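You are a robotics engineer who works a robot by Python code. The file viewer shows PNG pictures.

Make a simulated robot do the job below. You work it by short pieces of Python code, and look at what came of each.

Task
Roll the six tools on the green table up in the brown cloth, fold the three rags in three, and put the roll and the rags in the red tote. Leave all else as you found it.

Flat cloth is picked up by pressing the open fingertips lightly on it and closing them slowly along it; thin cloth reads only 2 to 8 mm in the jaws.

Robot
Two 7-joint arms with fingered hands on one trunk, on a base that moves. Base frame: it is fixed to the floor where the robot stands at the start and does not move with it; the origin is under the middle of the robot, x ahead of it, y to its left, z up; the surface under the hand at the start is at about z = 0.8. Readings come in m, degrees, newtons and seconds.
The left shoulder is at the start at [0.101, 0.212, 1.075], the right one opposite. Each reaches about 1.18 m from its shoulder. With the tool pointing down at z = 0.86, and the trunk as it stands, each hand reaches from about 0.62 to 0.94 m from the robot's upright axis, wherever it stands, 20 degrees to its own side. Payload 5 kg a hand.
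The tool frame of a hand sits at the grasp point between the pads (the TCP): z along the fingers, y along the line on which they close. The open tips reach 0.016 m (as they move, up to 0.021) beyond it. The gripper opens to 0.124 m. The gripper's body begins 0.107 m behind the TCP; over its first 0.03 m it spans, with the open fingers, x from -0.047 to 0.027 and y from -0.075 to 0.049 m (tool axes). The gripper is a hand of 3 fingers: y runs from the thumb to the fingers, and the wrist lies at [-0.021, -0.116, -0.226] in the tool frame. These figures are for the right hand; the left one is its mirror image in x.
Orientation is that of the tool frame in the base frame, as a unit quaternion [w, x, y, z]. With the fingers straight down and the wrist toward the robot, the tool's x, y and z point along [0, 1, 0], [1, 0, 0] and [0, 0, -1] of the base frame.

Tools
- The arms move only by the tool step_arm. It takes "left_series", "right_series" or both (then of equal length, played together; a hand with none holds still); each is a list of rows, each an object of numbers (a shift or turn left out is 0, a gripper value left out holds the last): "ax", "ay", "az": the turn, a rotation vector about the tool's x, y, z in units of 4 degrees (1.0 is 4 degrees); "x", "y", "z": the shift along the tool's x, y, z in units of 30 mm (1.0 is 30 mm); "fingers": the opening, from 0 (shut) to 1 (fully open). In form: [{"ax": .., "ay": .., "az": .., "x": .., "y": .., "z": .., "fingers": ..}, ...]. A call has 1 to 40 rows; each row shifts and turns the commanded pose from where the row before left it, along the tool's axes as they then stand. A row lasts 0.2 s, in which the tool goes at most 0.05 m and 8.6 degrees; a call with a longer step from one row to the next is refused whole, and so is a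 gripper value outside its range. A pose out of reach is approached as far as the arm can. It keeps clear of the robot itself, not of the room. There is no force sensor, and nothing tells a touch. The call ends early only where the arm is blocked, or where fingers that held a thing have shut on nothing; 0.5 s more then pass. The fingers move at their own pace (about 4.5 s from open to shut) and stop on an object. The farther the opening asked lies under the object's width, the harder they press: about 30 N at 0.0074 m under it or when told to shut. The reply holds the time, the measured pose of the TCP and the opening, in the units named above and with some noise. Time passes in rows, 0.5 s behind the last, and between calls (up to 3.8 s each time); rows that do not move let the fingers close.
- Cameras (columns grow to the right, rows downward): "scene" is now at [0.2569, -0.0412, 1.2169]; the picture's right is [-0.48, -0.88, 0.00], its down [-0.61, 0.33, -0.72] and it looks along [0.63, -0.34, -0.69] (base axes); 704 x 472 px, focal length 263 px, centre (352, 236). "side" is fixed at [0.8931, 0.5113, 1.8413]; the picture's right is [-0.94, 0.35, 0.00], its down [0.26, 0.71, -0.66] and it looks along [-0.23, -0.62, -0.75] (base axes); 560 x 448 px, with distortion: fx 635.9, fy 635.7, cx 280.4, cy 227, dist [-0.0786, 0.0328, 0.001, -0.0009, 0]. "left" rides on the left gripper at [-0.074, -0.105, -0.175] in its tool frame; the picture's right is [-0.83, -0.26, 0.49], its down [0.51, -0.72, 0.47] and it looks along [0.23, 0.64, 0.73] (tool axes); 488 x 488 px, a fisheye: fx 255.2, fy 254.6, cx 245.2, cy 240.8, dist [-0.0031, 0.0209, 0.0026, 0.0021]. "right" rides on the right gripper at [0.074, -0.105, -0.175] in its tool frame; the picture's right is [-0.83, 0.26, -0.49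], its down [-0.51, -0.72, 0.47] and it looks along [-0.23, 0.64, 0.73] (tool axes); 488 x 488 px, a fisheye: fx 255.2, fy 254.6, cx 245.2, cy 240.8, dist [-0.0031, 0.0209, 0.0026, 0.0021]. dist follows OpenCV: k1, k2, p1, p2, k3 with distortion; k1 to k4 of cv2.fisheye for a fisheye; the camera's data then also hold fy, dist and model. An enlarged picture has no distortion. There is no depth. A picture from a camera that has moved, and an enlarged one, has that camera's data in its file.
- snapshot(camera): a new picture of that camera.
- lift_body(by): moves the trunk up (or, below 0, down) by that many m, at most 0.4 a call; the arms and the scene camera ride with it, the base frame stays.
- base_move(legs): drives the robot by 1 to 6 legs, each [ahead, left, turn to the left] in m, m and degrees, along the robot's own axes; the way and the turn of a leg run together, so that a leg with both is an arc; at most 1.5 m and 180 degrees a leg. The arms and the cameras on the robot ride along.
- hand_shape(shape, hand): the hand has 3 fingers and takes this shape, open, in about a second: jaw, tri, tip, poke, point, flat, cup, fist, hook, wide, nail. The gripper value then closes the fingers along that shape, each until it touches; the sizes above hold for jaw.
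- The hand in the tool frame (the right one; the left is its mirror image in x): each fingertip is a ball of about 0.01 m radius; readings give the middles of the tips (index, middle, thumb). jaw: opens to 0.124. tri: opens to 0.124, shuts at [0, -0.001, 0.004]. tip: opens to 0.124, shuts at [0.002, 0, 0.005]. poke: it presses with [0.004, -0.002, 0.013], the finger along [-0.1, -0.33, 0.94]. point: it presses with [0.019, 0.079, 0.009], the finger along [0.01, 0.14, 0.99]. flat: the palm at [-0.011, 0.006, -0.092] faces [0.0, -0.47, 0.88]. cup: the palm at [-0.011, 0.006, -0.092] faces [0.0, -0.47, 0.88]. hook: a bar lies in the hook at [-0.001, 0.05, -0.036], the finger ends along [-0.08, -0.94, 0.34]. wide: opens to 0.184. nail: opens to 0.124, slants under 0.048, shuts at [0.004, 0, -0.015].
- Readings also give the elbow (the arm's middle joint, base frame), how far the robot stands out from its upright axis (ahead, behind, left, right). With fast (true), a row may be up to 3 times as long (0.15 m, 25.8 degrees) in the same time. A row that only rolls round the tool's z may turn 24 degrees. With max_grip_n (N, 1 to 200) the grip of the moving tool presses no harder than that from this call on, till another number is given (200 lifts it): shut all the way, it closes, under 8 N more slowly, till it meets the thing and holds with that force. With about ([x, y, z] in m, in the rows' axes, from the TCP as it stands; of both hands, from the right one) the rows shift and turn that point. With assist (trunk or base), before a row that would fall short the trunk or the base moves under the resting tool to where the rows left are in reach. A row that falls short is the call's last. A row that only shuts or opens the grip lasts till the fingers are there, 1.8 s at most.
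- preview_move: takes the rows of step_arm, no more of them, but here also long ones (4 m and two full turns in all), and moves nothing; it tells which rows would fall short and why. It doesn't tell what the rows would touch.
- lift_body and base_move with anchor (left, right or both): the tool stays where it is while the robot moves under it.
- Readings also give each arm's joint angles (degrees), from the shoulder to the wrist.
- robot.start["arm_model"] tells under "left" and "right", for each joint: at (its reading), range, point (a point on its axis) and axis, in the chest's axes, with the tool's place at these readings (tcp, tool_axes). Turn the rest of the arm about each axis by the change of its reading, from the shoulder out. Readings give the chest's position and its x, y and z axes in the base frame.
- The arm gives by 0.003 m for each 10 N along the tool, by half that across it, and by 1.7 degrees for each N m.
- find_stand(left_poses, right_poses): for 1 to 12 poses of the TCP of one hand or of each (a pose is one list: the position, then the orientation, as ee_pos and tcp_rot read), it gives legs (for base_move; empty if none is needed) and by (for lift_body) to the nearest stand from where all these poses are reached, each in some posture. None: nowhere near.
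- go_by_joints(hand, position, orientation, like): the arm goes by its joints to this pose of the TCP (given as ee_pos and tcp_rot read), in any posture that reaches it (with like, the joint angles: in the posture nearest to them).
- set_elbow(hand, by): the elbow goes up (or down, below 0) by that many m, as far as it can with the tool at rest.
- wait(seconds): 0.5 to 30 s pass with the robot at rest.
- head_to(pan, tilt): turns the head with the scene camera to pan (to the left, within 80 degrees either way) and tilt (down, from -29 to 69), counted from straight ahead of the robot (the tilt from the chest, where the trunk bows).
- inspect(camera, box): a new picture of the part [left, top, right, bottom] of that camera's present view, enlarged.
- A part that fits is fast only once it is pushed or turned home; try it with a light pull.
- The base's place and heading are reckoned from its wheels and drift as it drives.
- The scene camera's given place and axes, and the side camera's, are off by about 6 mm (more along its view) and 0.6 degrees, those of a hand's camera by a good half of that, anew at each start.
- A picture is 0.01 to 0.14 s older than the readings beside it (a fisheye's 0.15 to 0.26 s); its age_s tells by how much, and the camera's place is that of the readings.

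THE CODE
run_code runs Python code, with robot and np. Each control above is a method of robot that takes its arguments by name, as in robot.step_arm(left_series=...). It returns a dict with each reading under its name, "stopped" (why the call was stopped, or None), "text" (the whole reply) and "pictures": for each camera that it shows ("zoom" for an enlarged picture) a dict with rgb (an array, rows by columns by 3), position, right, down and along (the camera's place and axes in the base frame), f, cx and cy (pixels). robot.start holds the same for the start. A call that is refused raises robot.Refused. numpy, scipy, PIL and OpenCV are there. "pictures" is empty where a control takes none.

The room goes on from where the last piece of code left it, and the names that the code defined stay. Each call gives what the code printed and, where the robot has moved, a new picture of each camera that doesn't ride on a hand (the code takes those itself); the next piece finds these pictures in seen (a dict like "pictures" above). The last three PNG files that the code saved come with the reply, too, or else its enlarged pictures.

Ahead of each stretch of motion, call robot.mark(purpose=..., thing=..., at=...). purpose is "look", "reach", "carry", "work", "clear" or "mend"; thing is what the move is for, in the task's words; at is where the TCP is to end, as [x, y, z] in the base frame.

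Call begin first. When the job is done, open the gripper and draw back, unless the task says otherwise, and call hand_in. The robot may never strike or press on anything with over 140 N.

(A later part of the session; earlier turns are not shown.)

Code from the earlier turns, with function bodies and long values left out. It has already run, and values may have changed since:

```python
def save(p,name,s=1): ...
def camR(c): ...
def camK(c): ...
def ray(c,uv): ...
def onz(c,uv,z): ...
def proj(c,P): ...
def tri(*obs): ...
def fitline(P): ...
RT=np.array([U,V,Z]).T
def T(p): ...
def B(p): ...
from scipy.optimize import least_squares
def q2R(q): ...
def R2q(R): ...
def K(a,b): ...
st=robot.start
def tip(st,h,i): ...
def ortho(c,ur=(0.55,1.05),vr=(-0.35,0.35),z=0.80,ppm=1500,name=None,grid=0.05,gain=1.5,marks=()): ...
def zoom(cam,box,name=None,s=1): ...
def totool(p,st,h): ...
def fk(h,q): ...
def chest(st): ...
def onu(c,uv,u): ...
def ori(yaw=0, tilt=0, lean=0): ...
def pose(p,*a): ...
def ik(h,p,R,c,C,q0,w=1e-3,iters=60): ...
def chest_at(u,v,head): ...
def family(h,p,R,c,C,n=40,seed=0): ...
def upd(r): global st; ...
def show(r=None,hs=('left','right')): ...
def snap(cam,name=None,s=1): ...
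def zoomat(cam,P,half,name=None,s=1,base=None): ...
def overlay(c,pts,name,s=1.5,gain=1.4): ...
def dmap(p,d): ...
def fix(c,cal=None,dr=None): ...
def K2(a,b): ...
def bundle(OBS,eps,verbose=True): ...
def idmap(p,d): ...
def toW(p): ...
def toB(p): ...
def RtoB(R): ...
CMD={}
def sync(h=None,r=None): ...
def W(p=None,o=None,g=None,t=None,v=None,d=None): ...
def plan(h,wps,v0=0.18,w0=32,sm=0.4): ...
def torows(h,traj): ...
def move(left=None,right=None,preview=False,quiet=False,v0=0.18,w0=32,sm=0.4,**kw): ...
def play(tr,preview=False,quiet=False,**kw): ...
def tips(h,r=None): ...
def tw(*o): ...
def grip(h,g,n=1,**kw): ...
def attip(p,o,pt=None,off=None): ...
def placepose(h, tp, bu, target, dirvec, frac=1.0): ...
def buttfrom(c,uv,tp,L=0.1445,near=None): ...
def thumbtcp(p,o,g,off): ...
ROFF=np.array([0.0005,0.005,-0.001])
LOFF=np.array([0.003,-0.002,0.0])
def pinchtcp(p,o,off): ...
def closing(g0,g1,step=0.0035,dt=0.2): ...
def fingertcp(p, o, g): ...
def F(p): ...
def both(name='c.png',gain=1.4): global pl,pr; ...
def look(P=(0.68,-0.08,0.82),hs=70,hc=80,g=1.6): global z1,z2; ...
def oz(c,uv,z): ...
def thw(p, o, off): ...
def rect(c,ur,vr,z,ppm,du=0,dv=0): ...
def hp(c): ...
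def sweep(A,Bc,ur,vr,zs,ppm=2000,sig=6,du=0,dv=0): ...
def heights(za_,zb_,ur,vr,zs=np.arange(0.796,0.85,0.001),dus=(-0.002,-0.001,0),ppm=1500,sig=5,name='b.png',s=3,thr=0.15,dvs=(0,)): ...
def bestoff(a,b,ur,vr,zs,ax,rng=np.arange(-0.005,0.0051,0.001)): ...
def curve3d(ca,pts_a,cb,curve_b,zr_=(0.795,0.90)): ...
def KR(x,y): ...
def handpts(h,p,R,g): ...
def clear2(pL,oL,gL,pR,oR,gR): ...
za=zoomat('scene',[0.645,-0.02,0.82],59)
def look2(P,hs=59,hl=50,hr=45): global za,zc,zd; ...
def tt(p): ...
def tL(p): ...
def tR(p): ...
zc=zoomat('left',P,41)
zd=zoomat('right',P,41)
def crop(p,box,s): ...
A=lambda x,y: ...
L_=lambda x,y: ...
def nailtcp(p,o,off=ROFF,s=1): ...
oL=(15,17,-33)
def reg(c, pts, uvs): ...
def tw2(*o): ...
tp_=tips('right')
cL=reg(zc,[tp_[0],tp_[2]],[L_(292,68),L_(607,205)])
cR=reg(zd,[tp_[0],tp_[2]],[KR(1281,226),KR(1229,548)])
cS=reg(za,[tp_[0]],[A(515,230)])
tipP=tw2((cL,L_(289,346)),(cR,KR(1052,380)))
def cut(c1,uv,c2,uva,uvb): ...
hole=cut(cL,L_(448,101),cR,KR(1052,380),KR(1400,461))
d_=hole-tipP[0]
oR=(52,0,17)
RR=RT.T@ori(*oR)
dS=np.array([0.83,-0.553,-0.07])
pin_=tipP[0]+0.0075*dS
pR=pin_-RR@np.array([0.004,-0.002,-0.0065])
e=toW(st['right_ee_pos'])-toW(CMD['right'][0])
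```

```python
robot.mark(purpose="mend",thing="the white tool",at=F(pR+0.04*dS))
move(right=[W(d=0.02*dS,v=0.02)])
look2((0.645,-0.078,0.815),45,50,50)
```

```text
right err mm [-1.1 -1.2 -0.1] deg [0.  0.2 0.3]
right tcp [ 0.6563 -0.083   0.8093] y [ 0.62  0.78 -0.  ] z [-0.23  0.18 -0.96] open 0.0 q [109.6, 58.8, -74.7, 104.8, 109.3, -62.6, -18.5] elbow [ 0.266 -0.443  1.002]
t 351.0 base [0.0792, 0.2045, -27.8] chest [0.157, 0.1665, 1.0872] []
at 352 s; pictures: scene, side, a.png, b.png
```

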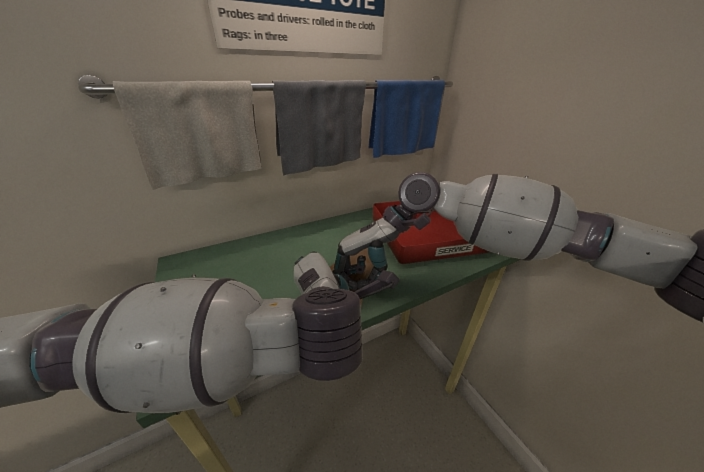

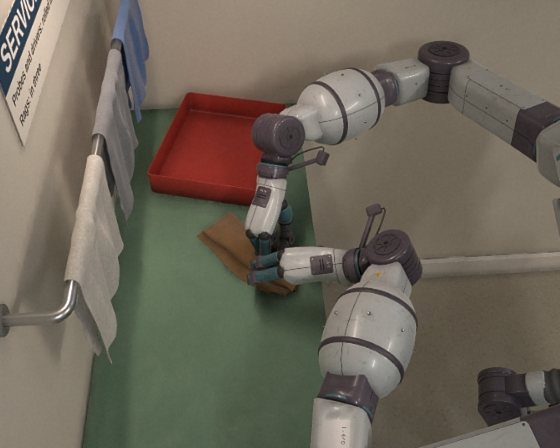

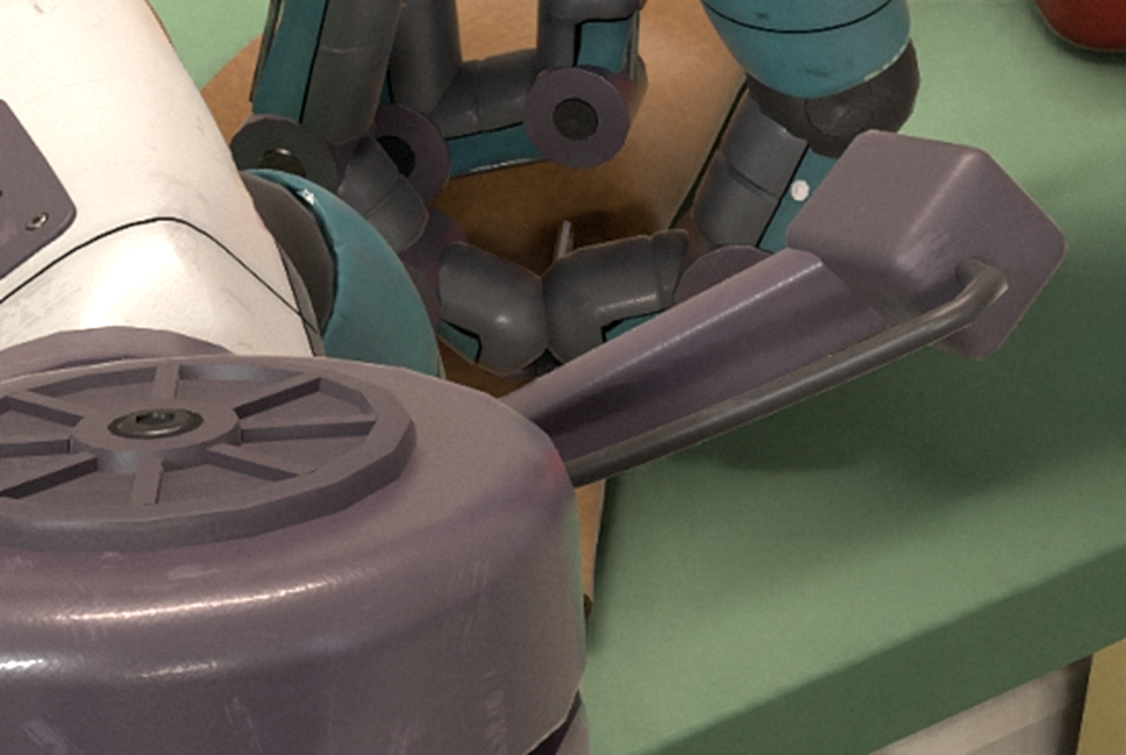

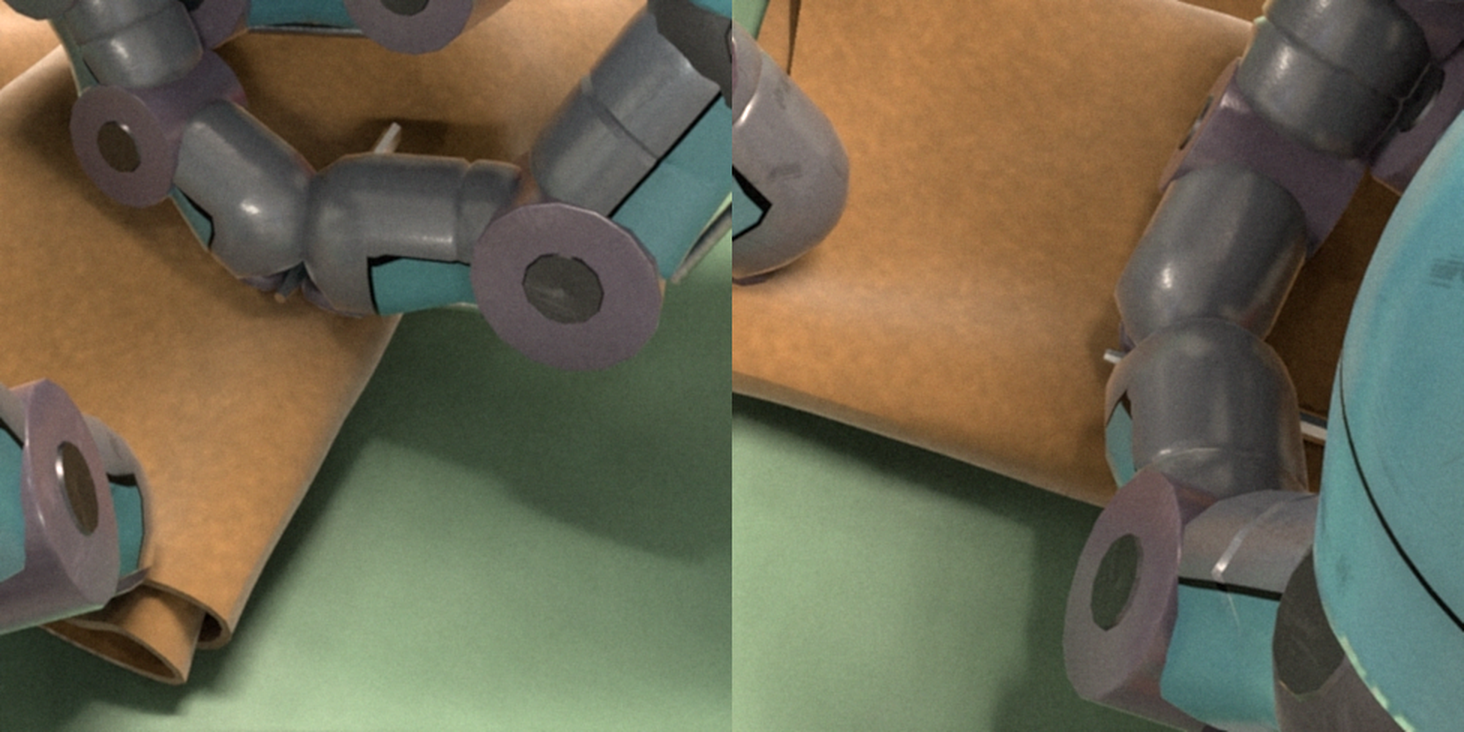

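```python
tp_=tips('right')
cL=reg(zc,[tp_[0],tp_[2]],[L_(275,218),L_(360,240)]); cR=reg(zd,[tp_[0],tp_[2]],[KR(1183,292),KR(1200,405)]); cS=reg(za,[tp_[0]],[A(505,322)])
tipP=tw2((cL,L_(280,298)),(cR,KR(1105,355))); print('tip',tipP)
hole=cut(cL,L_(396,126),cR,KR(1105,355),KR(1325,432)); print('hole',hole, cut(cS,A(566,224),cR,KR(1105,355),KR(1325,432)))
d_=hole-tipP[0]; print(np.linalg.norm(d_),d_/np.linalg.norm(d_))
for nm,uv,z in (('outer corner',(228,643),0.81),('inner corner',(185,682),0.808),('outer edge at thumb',(150,582),0.812),('near edge',(330,455),0.808)): print(nm,T(onz(cL,L_(*uv),z)).round(4))
print(tips('left'),st['left_fingertips'])
zs_=zoomat('side',(0.69,-0.08,0.81),65); save(np.clip(zs_['rgb']*1.6,0,255).astype(np.uint8),'a.png',2)
both()
```

```text
left shift [-0.0031 -0.0058  0.0048] res [-2.4 -0.8  2.6  0.6]
right shift [ 0.003  -0.0005  0.0024] res [ 2.2 -0.5 -2.   0.4]
scene shift [ 0.0007 -0.004   0.0028] res [ 0.2 -0.2]
tip (array([ 0.6485, -0.0781,  0.8175]), array([0.0007, 0.0007]))
hole [ 0.6978 -0.1082  0.8058] [ 0.6882 -0.1061  0.813 ]
0.058935473188903825 [ 0.8365 -0.5107 -0.1985]
outer corner [ 0.6025 -0.0635  0.81  ]
inner corner [ 0.599  -0.0579  0.808 ]
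outer edge at thumb [ 0.6093 -0.0547  0.812 ]
near edge [ 0.63   -0.0819  0.808 ]
[[ 0.7095 -0.0208  0.8521]
 [ 0.7084  0.0007  0.8383]
 [ 0.61   -0.0384  0.8175]] [[-0.0096, 0.052, 0.0045], [0.0159, 0.0523, 0.0052], [0.0002, -0.0544, 0.0028]]
at 352 s; pictures: a.png, c.png
```

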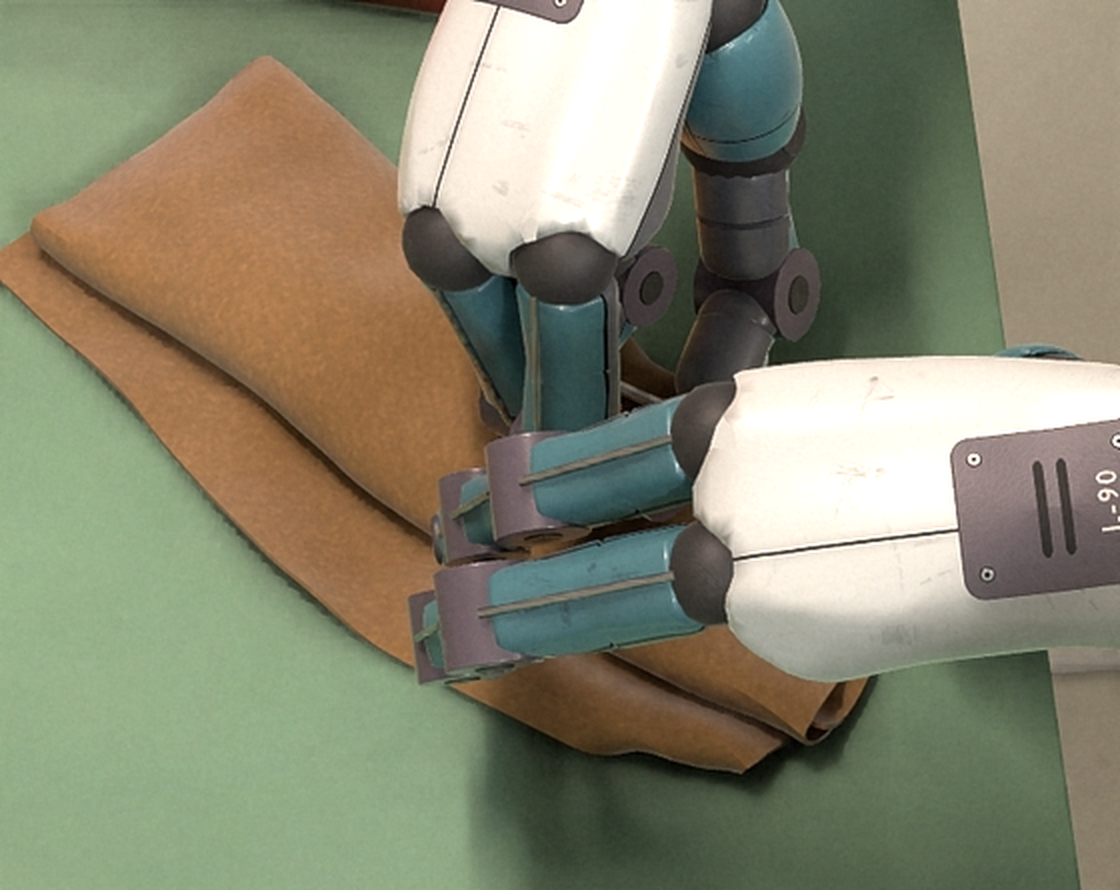

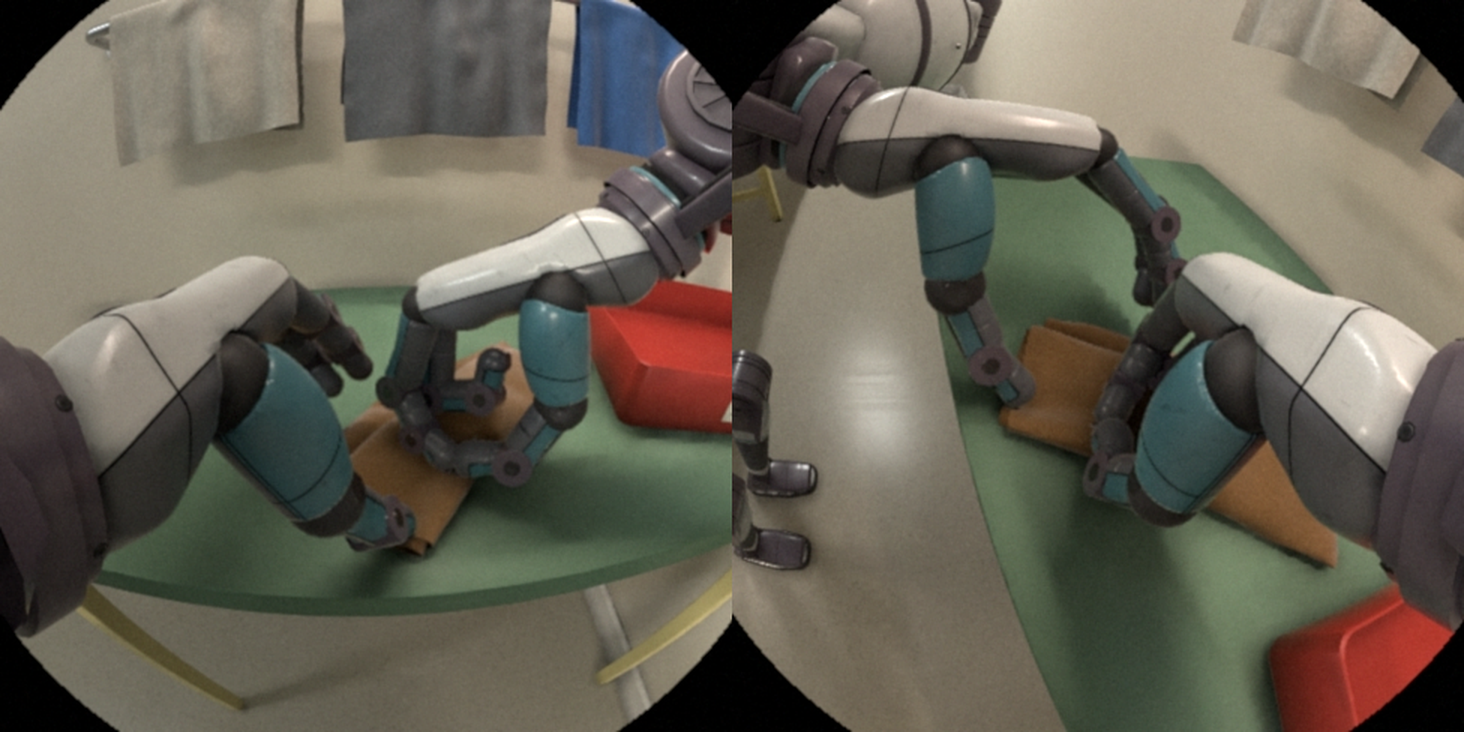

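```python
oL=(15,24,-33); RL=RT.T@ori(*oL)
ballL=np.array([-0.005,0.0013,0.0036])
pinT=np.array([0.6285,-0.049,0.8175])
pL=pinT-LOFF-RL@ballL; print(pL)
robot.mark(purpose="mend",thing="the brown cloth",at=F(pL))
r=move(left=[W(d=(0,0,0.012),t=0.4),W(d=(-0.035,0.005,0.006),t=0.6),W(pL+[0,0,0.015],oL),W(pL+[0,0,-0.007])],preview=True)
if 'every row is in reach' in r['text']:
    move(left=[W(d=(0,0,0.012),t=0.4),W(d=(-0.038,0.002,0.004),o=oL,t=0.7)],quiet=True)
    r=upd(robot.hand_shape(shape='poke',hand='left')); print(r['left_fingertips'],r['left_opening'])
    print(tips('left')+LOFF)
    look2((0.635,-0.06,0.825),55,70,70)
```

```text
[ 0.6226 -0.0414  0.8172]
10 rows; every row is in reach
left fingertips at the last pose, as now bent (base frame): [[0.63, -0.231, 0.833], [0.636, -0.211, 0.821], [0.535, -0.22, 0.788]]
[[-0.0056, 0.0005, 0.0036], [0.0124, -0.0044, -0.0557], [-0.0208, -0.0001, -0.0423]] 0.0
[[ 0.6265 -0.0306  0.8511]
 [ 0.5942  0.0098  0.8857]
 [ 0.6044 -0.0239  0.8936]]
at 355 s; pictures: scene, side, a.png, b.png
```

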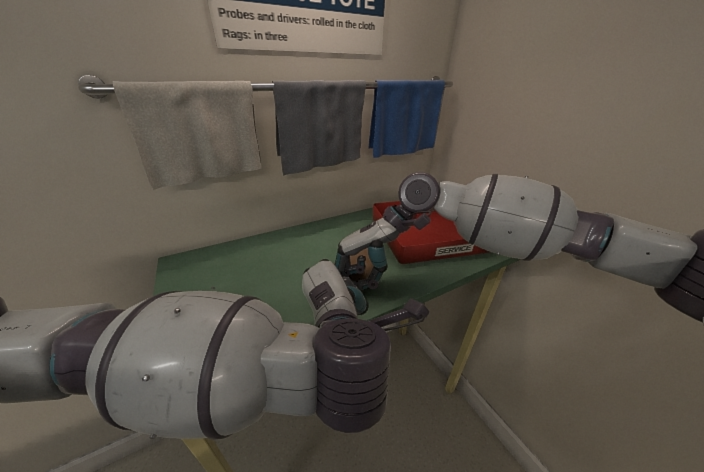

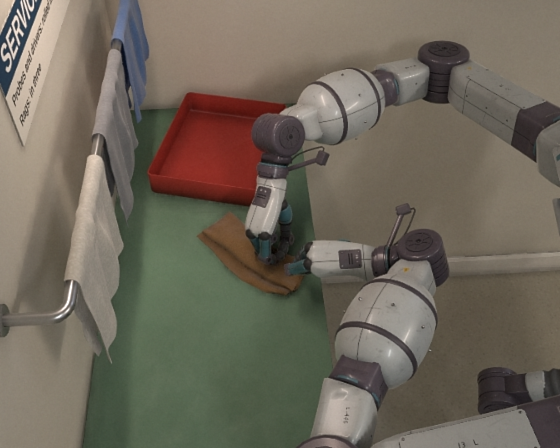

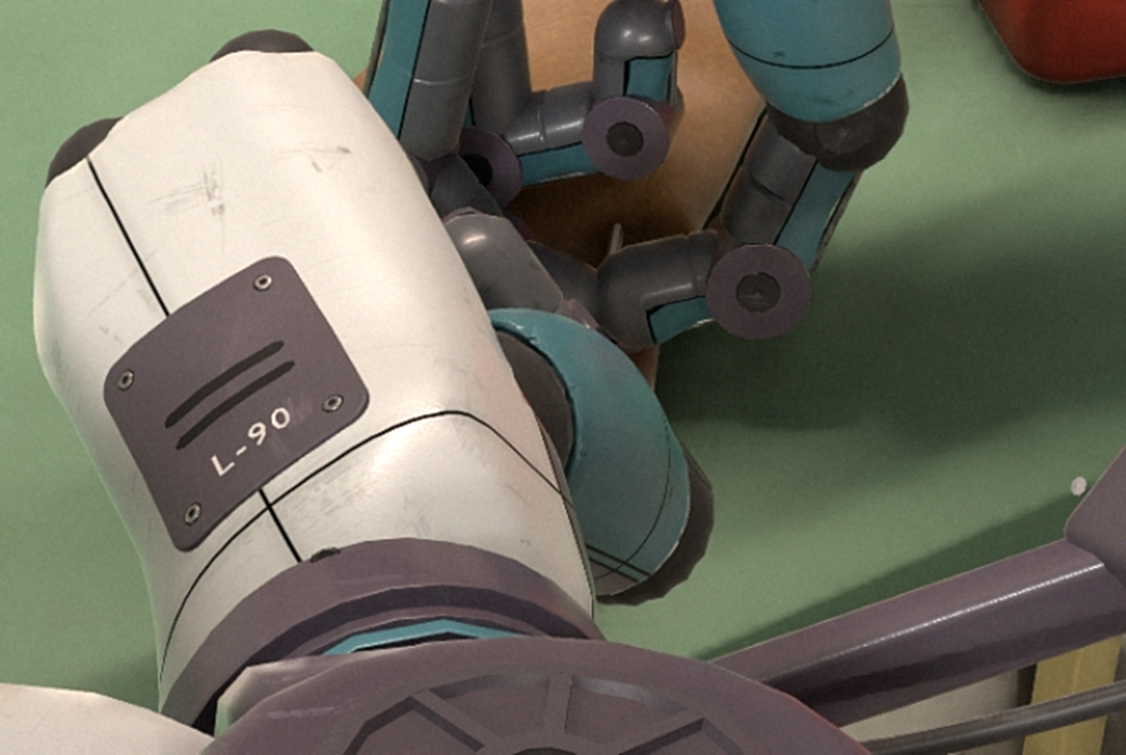

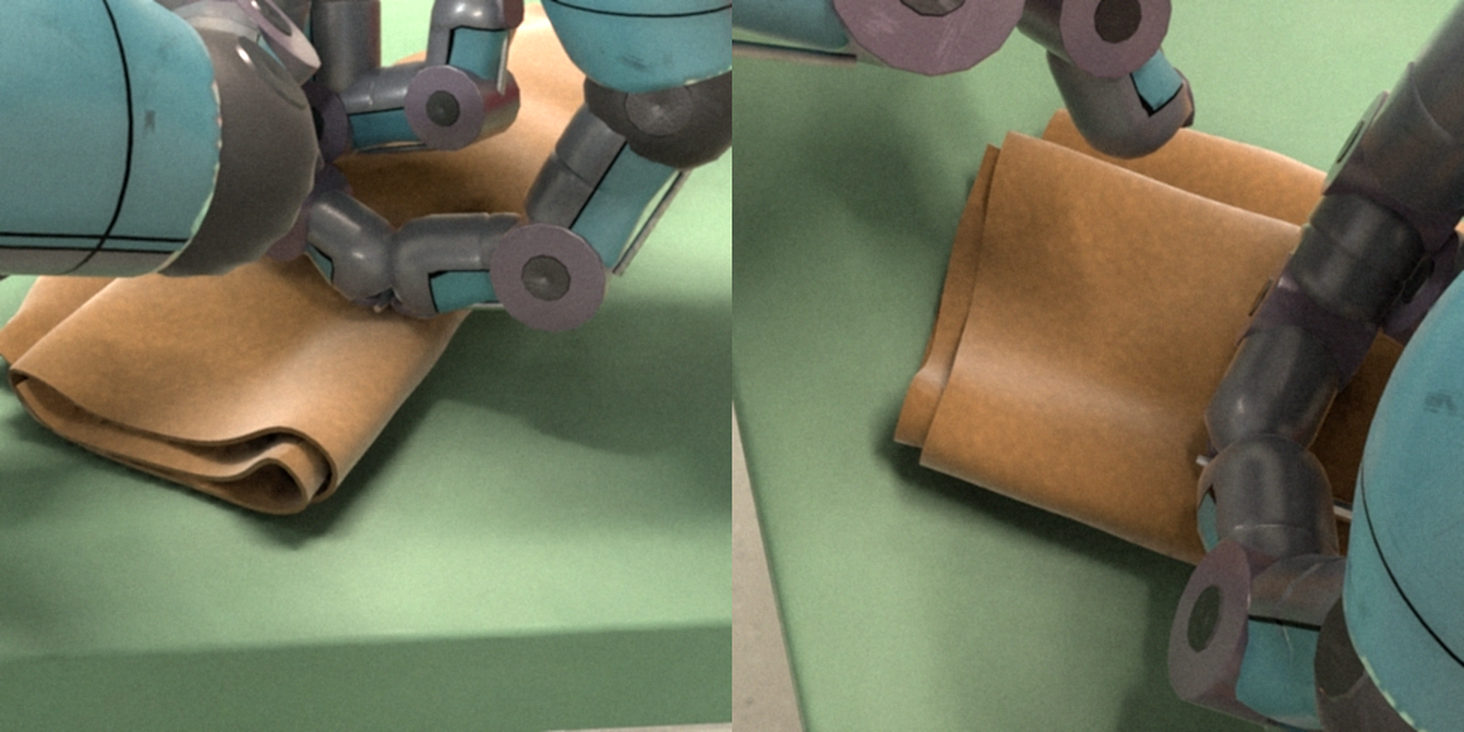

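```python
tp_=tips('right')
cL=reg(zc,[tp_[0],tp_[2]],[L_(363,265),L_(425,260)]); cR=reg(zd,[tp_[0],tp_[2]],[KR(1255,415),KR(1268,487)])
c1=tw2((cL,L_(335,485)),(cR,KR(921,462))); c2=tw2((cL,L_(12,370)),(cR,KR(1005,133))); print(c1,c2)
e_=(c2[0]-c1[0])[:2]; e_/=np.linalg.norm(e_); n_=np.array([e_[1],-e_[0]])
pinR=c1[0][:2]+0.02*e_+0.015*n_; pinT=np.r_[pinR+ROFF[:2],0.8175]; print(e_,n_,pinT, 'to right balls',np.linalg.norm(tp_[[0,2]]+ROFF-pinT,axis=1))
pL=pinT-LOFF-RL@ballL
move(left=[W(pL+[0,0,0.012],v=0.05),W(pL+[0,0,-0.008],v=0.025)])
print(st['left_fingertips'],tips('left')[0])
look2((0.645,-0.07,0.815),55,60,60)
```

```text
left shift [-0.0017 -0.0075  0.0012] res [-0.4 -1.9  0.9  1.8]
right shift [ 0.002  -0.0011  0.0022] res [ 1.7 -1.1 -1.5  1. ]
(array([ 0.6042, -0.0634,  0.8109]), array([0.0005, 0.0005])) (array([0.638 , 0.0031, 0.8136]), array([0.0009, 0.0009]))
[0.4531 0.8915] [ 0.8915 -0.4531] [ 0.6271 -0.0474  0.8175] to right balls [0.0407 0.0467]
left err mm [-0.7 -1.9  2.3] deg [ 0.   0.1 -0.1]
left tcp [ 0.6207 -0.0419  0.8115] y [0.88 0.24 0.41] z [ 0.47 -0.44 -0.77] open 0.0 q [111.2, 18.5, -98.5, 128.5, 3.3, -107.7, 130.8] elbow [0.621 0.439 0.947]
t 357.3 base [0.0792, 0.2045, -27.8] chest [0.1568, 0.1668, 1.0878] []
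[[-0.0037, 0.0007, 0.0044], [0.0134, -0.0041, -0.0572], [-0.0079, -0.0039, -0.0501]] [ 0.6232 -0.0466  0.8102]
at 357 s; pictures: scene, side, a.png, b.png
```

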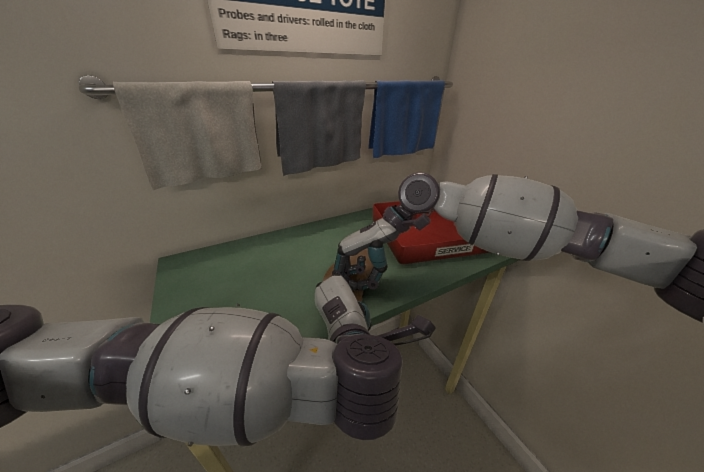

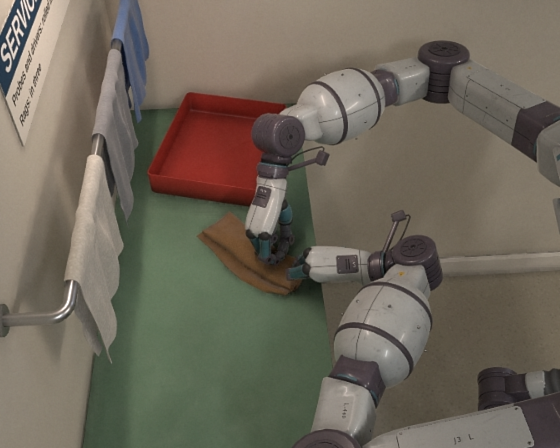

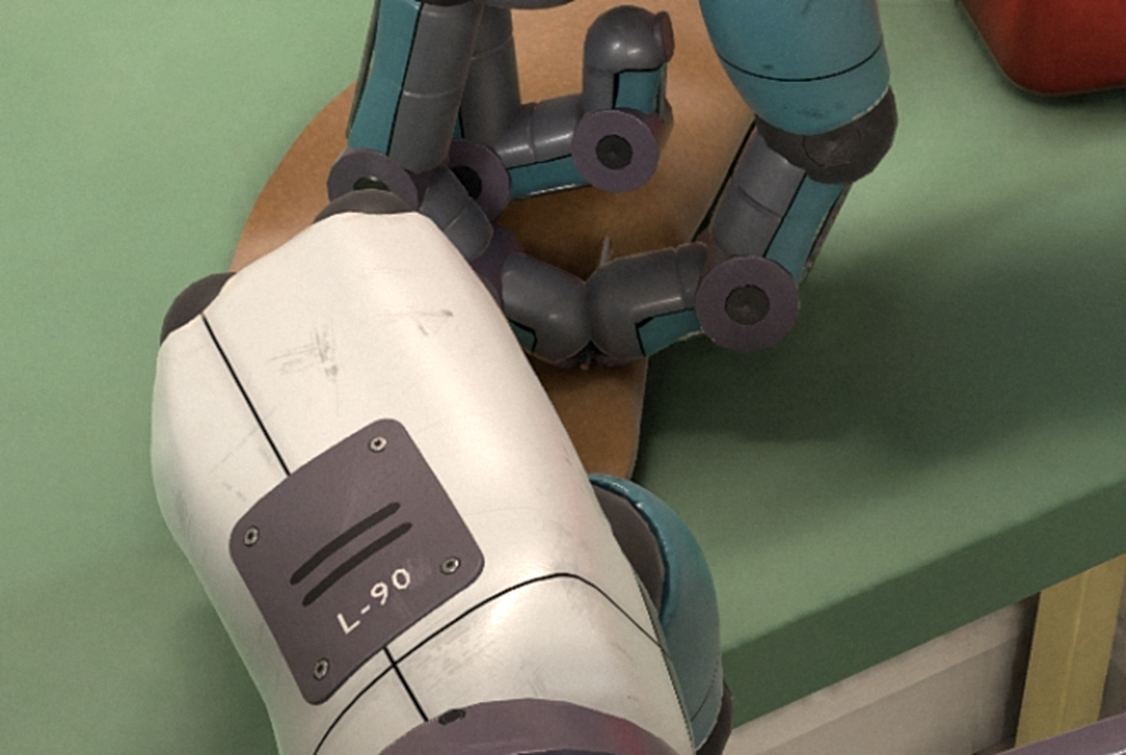

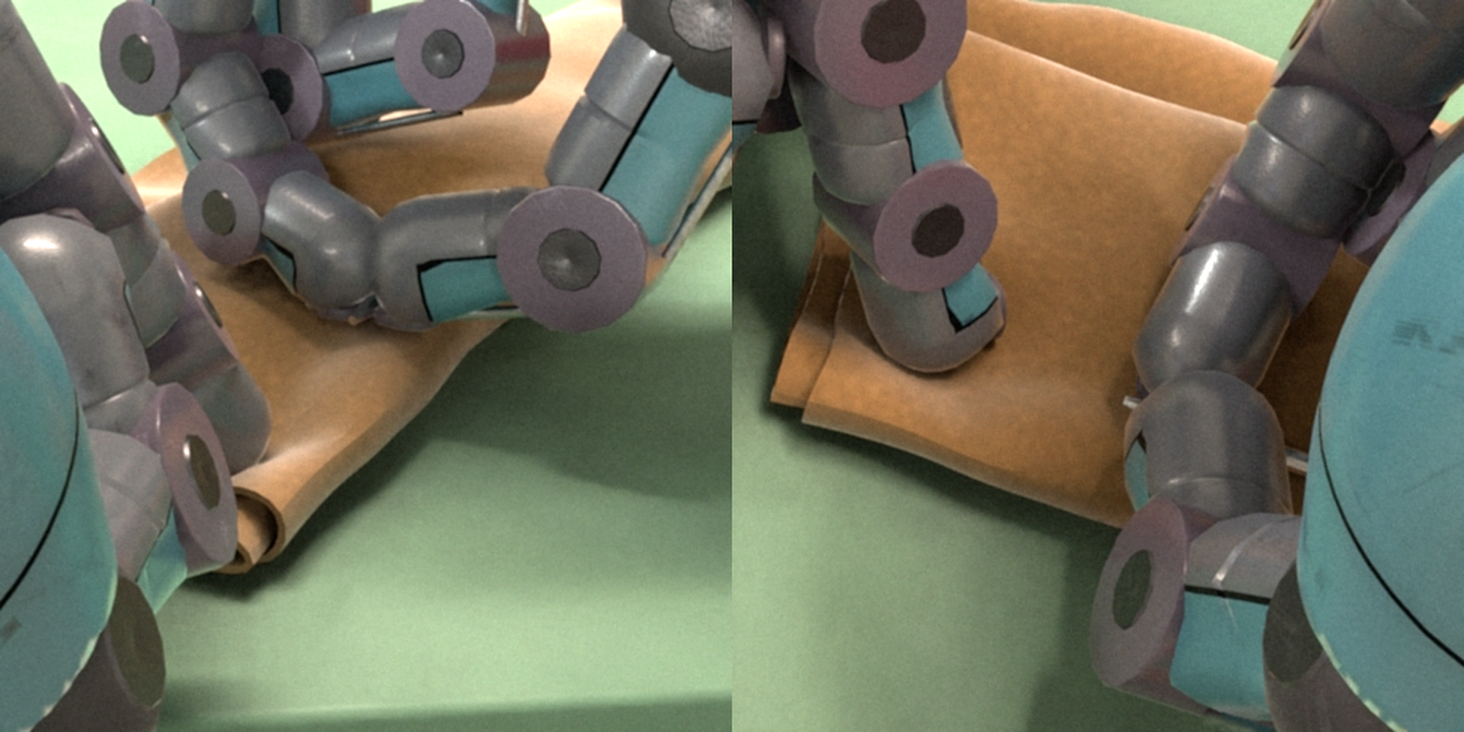

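```python
move(left=[W(d=(0,0,-0.0045),t=0.4)])
print(st['left_fingertips'],tips('left')[0])
ez=(toW(st['left_ee_pos'])-toW(CMD['left'][0]))[2]
if ez>0.0038:
    robot.mark(purpose="mend",thing="the white tool",at=F(toW(CMD['right'][0])+0.04*dS))
    move(right=[W(d=0.016*np.array([0.83,-0.555,-0.04]),v=0.018)])
    print(st['left_fingertips'],tips('left')[0],st['right_fingertips'])
look2((0.652,-0.075,0.815),55,60,60)
```

```text
left err mm [-1.2 -1.9  5.3] deg [-0.2 -0.2 -0.1]
left tcp [ 0.6203 -0.0419  0.81  ] y [0.88 0.24 0.41] z [ 0.47 -0.44 -0.76] open 0.0 q [111.5, 18.4, -99.1, 128.5, 3.2, -107.6, 131.6] elbow [0.622 0.438 0.949]
t 358.3 base [0.0792, 0.2045, -27.8] chest [0.1566, 0.1669, 1.0875] []
[[-0.0046, 0.0024, 0.0042], [0.0134, -0.0041, -0.0572], [-0.0079, -0.0039, -0.0501]] [ 0.6242 -0.0469  0.8101]
right err mm [-2.  -1.5  0.5] deg [0.  0.2 0.3]
right tcp [ 0.6686 -0.0921  0.8092] y [ 0.62  0.78 -0.  ] z [-0.23  0.18 -0.96] open 0.0 q [109.4, 57.9, -74.2, 102.2, 109.9, -63.7, -20.2] elbow [ 0.272 -0.438  1.001]
t 360.1 base [0.0792, 0.2045, -27.8] chest [0.1567, 0.1669, 1.0875] []
[[-0.0044, -0.0001, 0.0032], [0.0134, -0.0041, -0.0572], [-0.0079, -0.0039, -0.0501]] [ 0.622  -0.0471  0.8098] [[0.0075, 0.0062, -0.0133], [-0.0133, -0.0025, -0.0707], [0.0031, -0.0091, -0.0161]]
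at 360 s; pictures: scene, side, a.png, b.png
```

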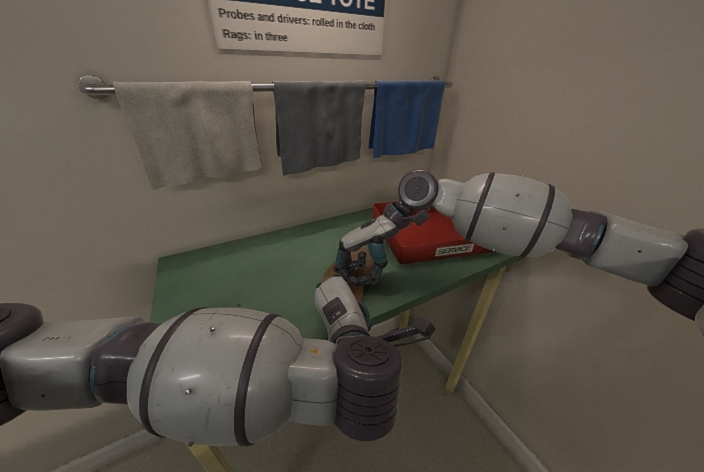

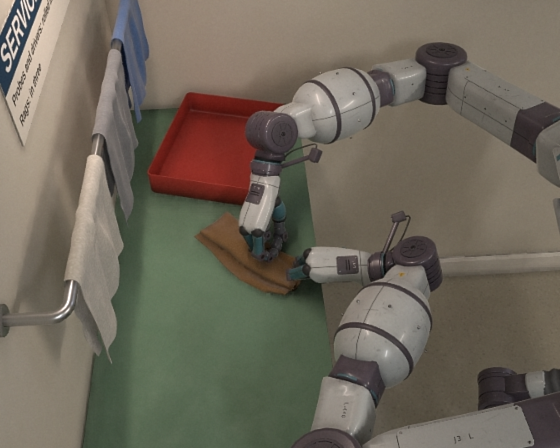

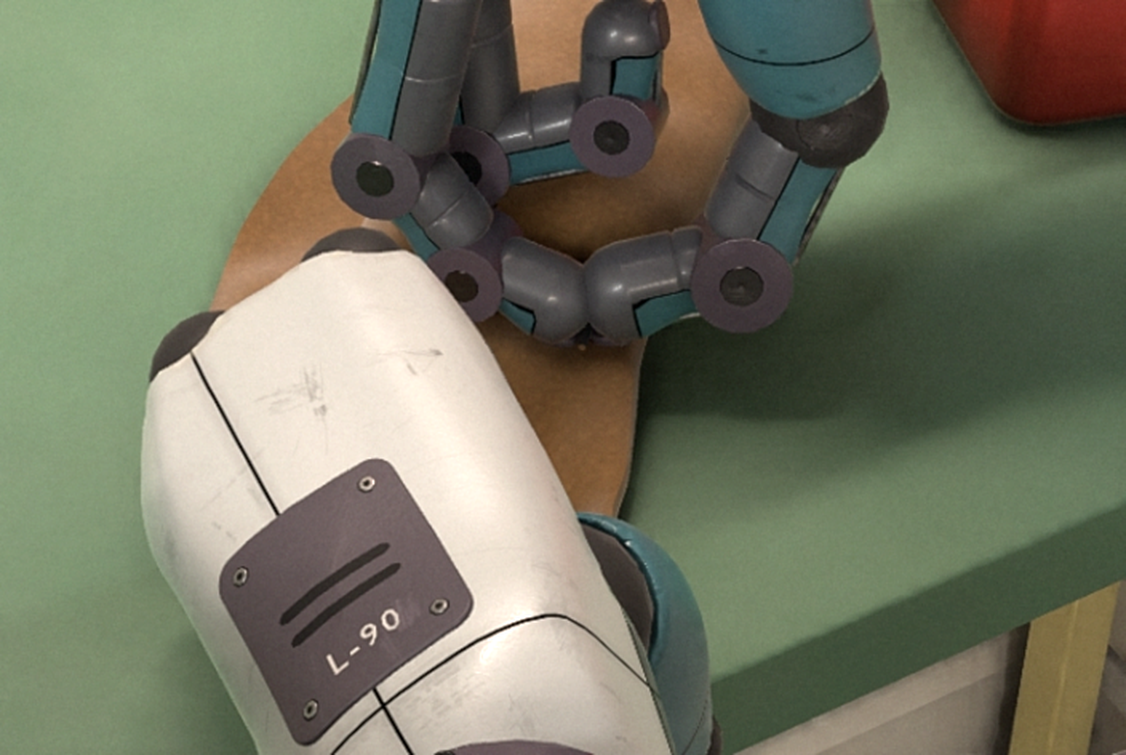

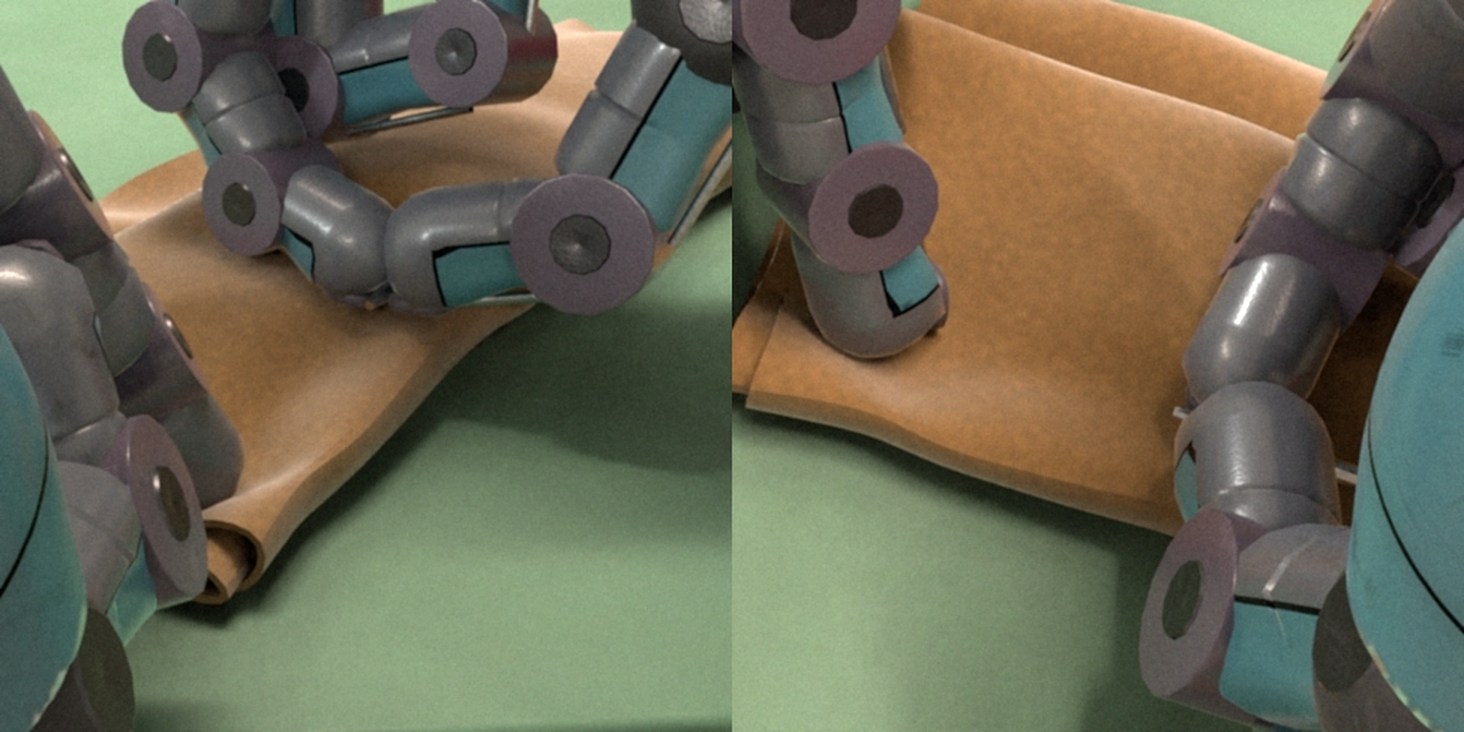

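```python
move(right=[W(d=0.022*np.array([0.82,-0.57,-0.0]),v=0.02)])
print(st['left_fingertips'],tips('left')[0],st['right_fingertips'])
look2((0.675,-0.09,0.815),50,50,60)
zs_=zoomat('side',(0.70,-0.09,0.81),65); save(np.clip(zs_['rgb']*1.6,0,255).astype(np.uint8),'c.png',2)
```

```text
right err mm [-3.   0.5  1.1] deg [-0.   0.2  0.1]
right tcp [ 0.6856 -0.1027  0.8098] y [0.62 0.79 0.  ] z [-0.23  0.18 -0.96] open 0.0 q [110.2, 56.7, -74.7, 98.7, 111.1, -64.6, -22.7] elbow [ 0.282 -0.435  1.002]
t 362.3 base [0.0792, 0.2045, -27.8] chest [0.1563, 0.1673, 1.0878] []
[[-0.0068, -0.0059, 0.0007], [0.0134, -0.0041, -0.0572], [-0.0079, -0.0039, -0.0501]] [ 0.616  -0.0495  0.8107] [[0.0075, 0.0062, -0.0133], [-0.0133, -0.0025, -0.0707], [0.0031, -0.0091, -0.0161]]
at 363 s; pictures: scene, side, a.png, b.png, c.png
```

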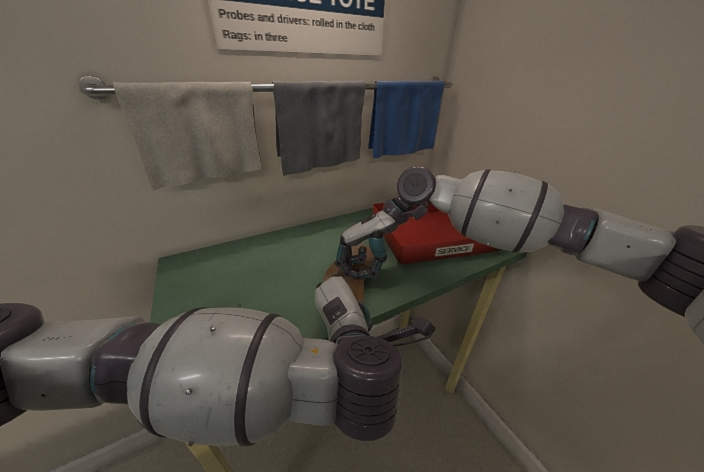

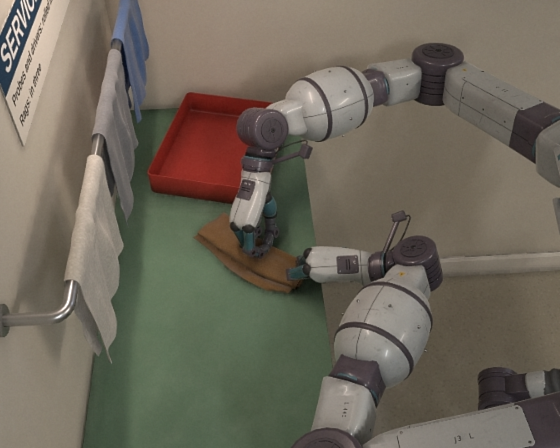

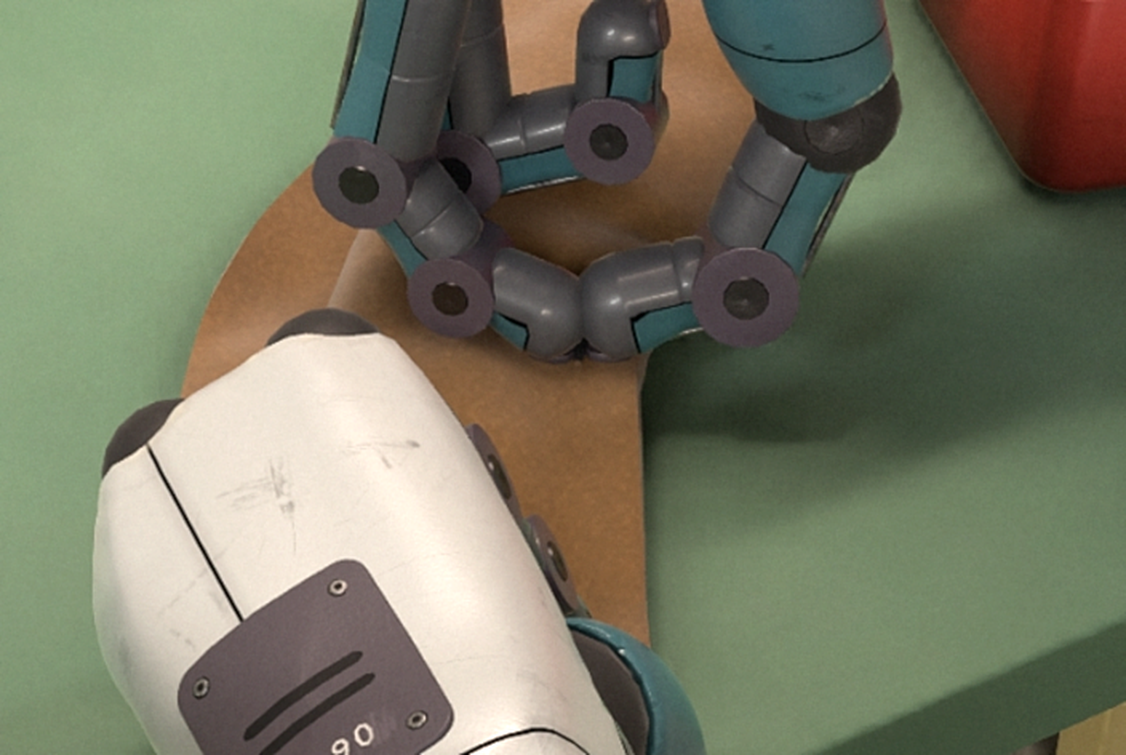

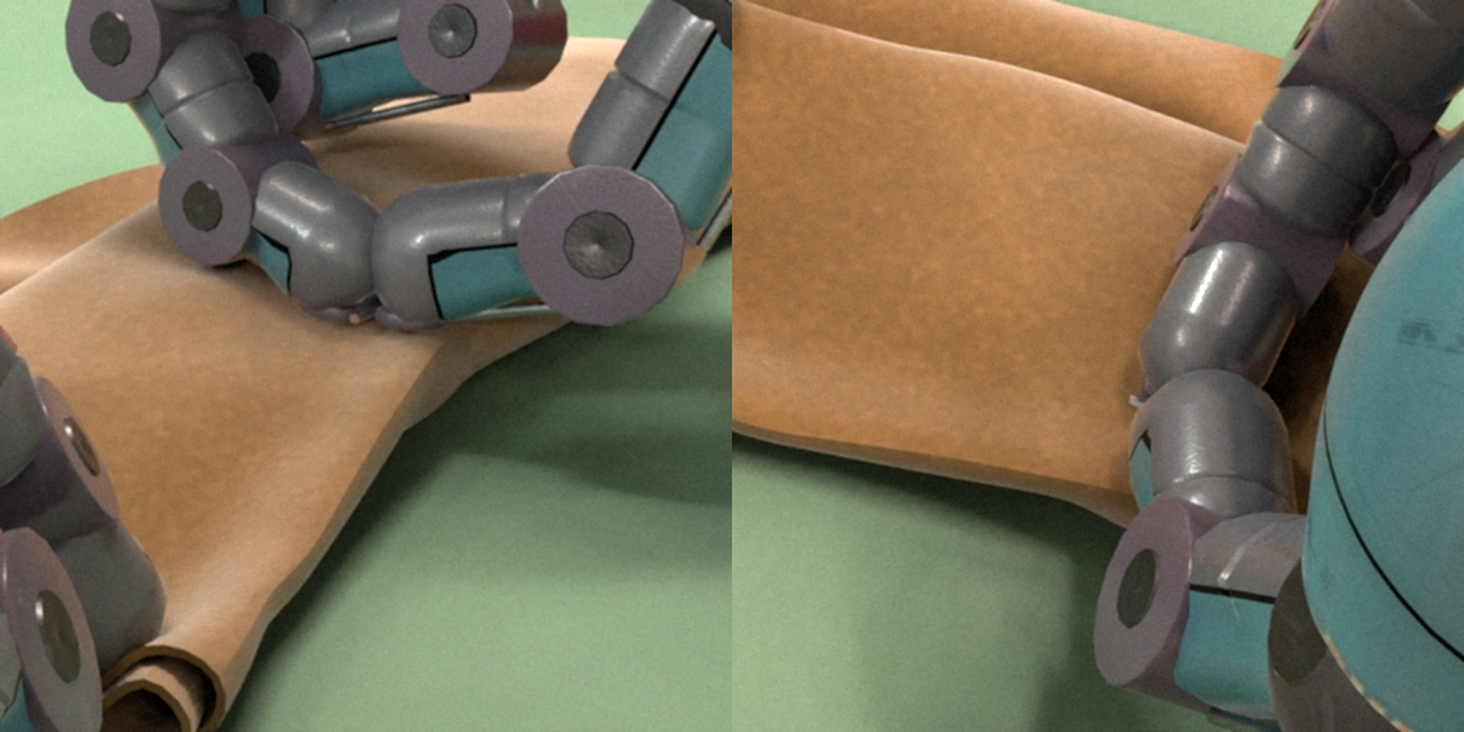

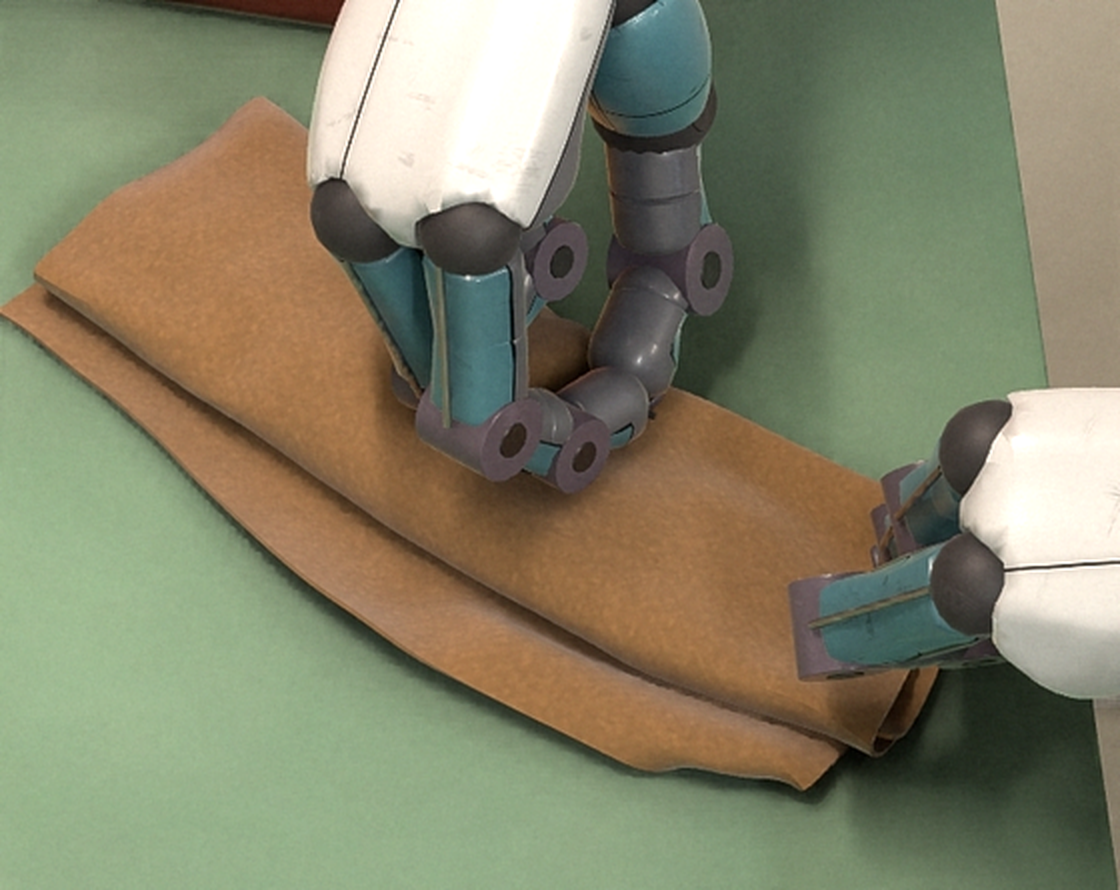

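```python
dP=np.array([0.82,-0.57,0.0])
move(right=[W(g=0.008,t=0.6),W(d=-0.024*dP+[0,0,0.004],v=0.03)])
print(st['left_fingertips'],tips('left')[0],st['right_fingertips'])
look2((0.675,-0.09,0.815),45,45,50)
zs_=zoomat('side',(0.70,-0.09,0.81),47); save(np.clip(zs_['rgb']*1.6,0,255).astype(np.uint8),'c.png',2)
```

```text
right err mm [-1.7 -1.7  0.2] deg [0.  0.2 0.3]
right tcp [ 0.6673 -0.0913  0.8129] y [ 0.62  0.78 -0.  ] z [-0.23  0.18 -0.96] open 0.0035 q [109.9, 58.0, -74.5, 102.5, 110.0, -63.7, -19.9] elbow [ 0.272 -0.44   1.003]
t 366.4 base [0.0792, 0.2045, -27.8] chest [0.1564, 0.1669, 1.0878] []
[[-0.0058, -0.007, 0.0014], [0.0134, -0.0041, -0.0572], [-0.0079, -0.0039, -0.0501]] [ 0.6138 -0.049   0.8093] [[0.0063, 0.0101, -0.0154], [-0.0136, -0.0039, -0.0605], [0.0038, -0.0104, -0.0171]]
at 366 s; pictures: scene, side, a.png, b.png, c.png
```

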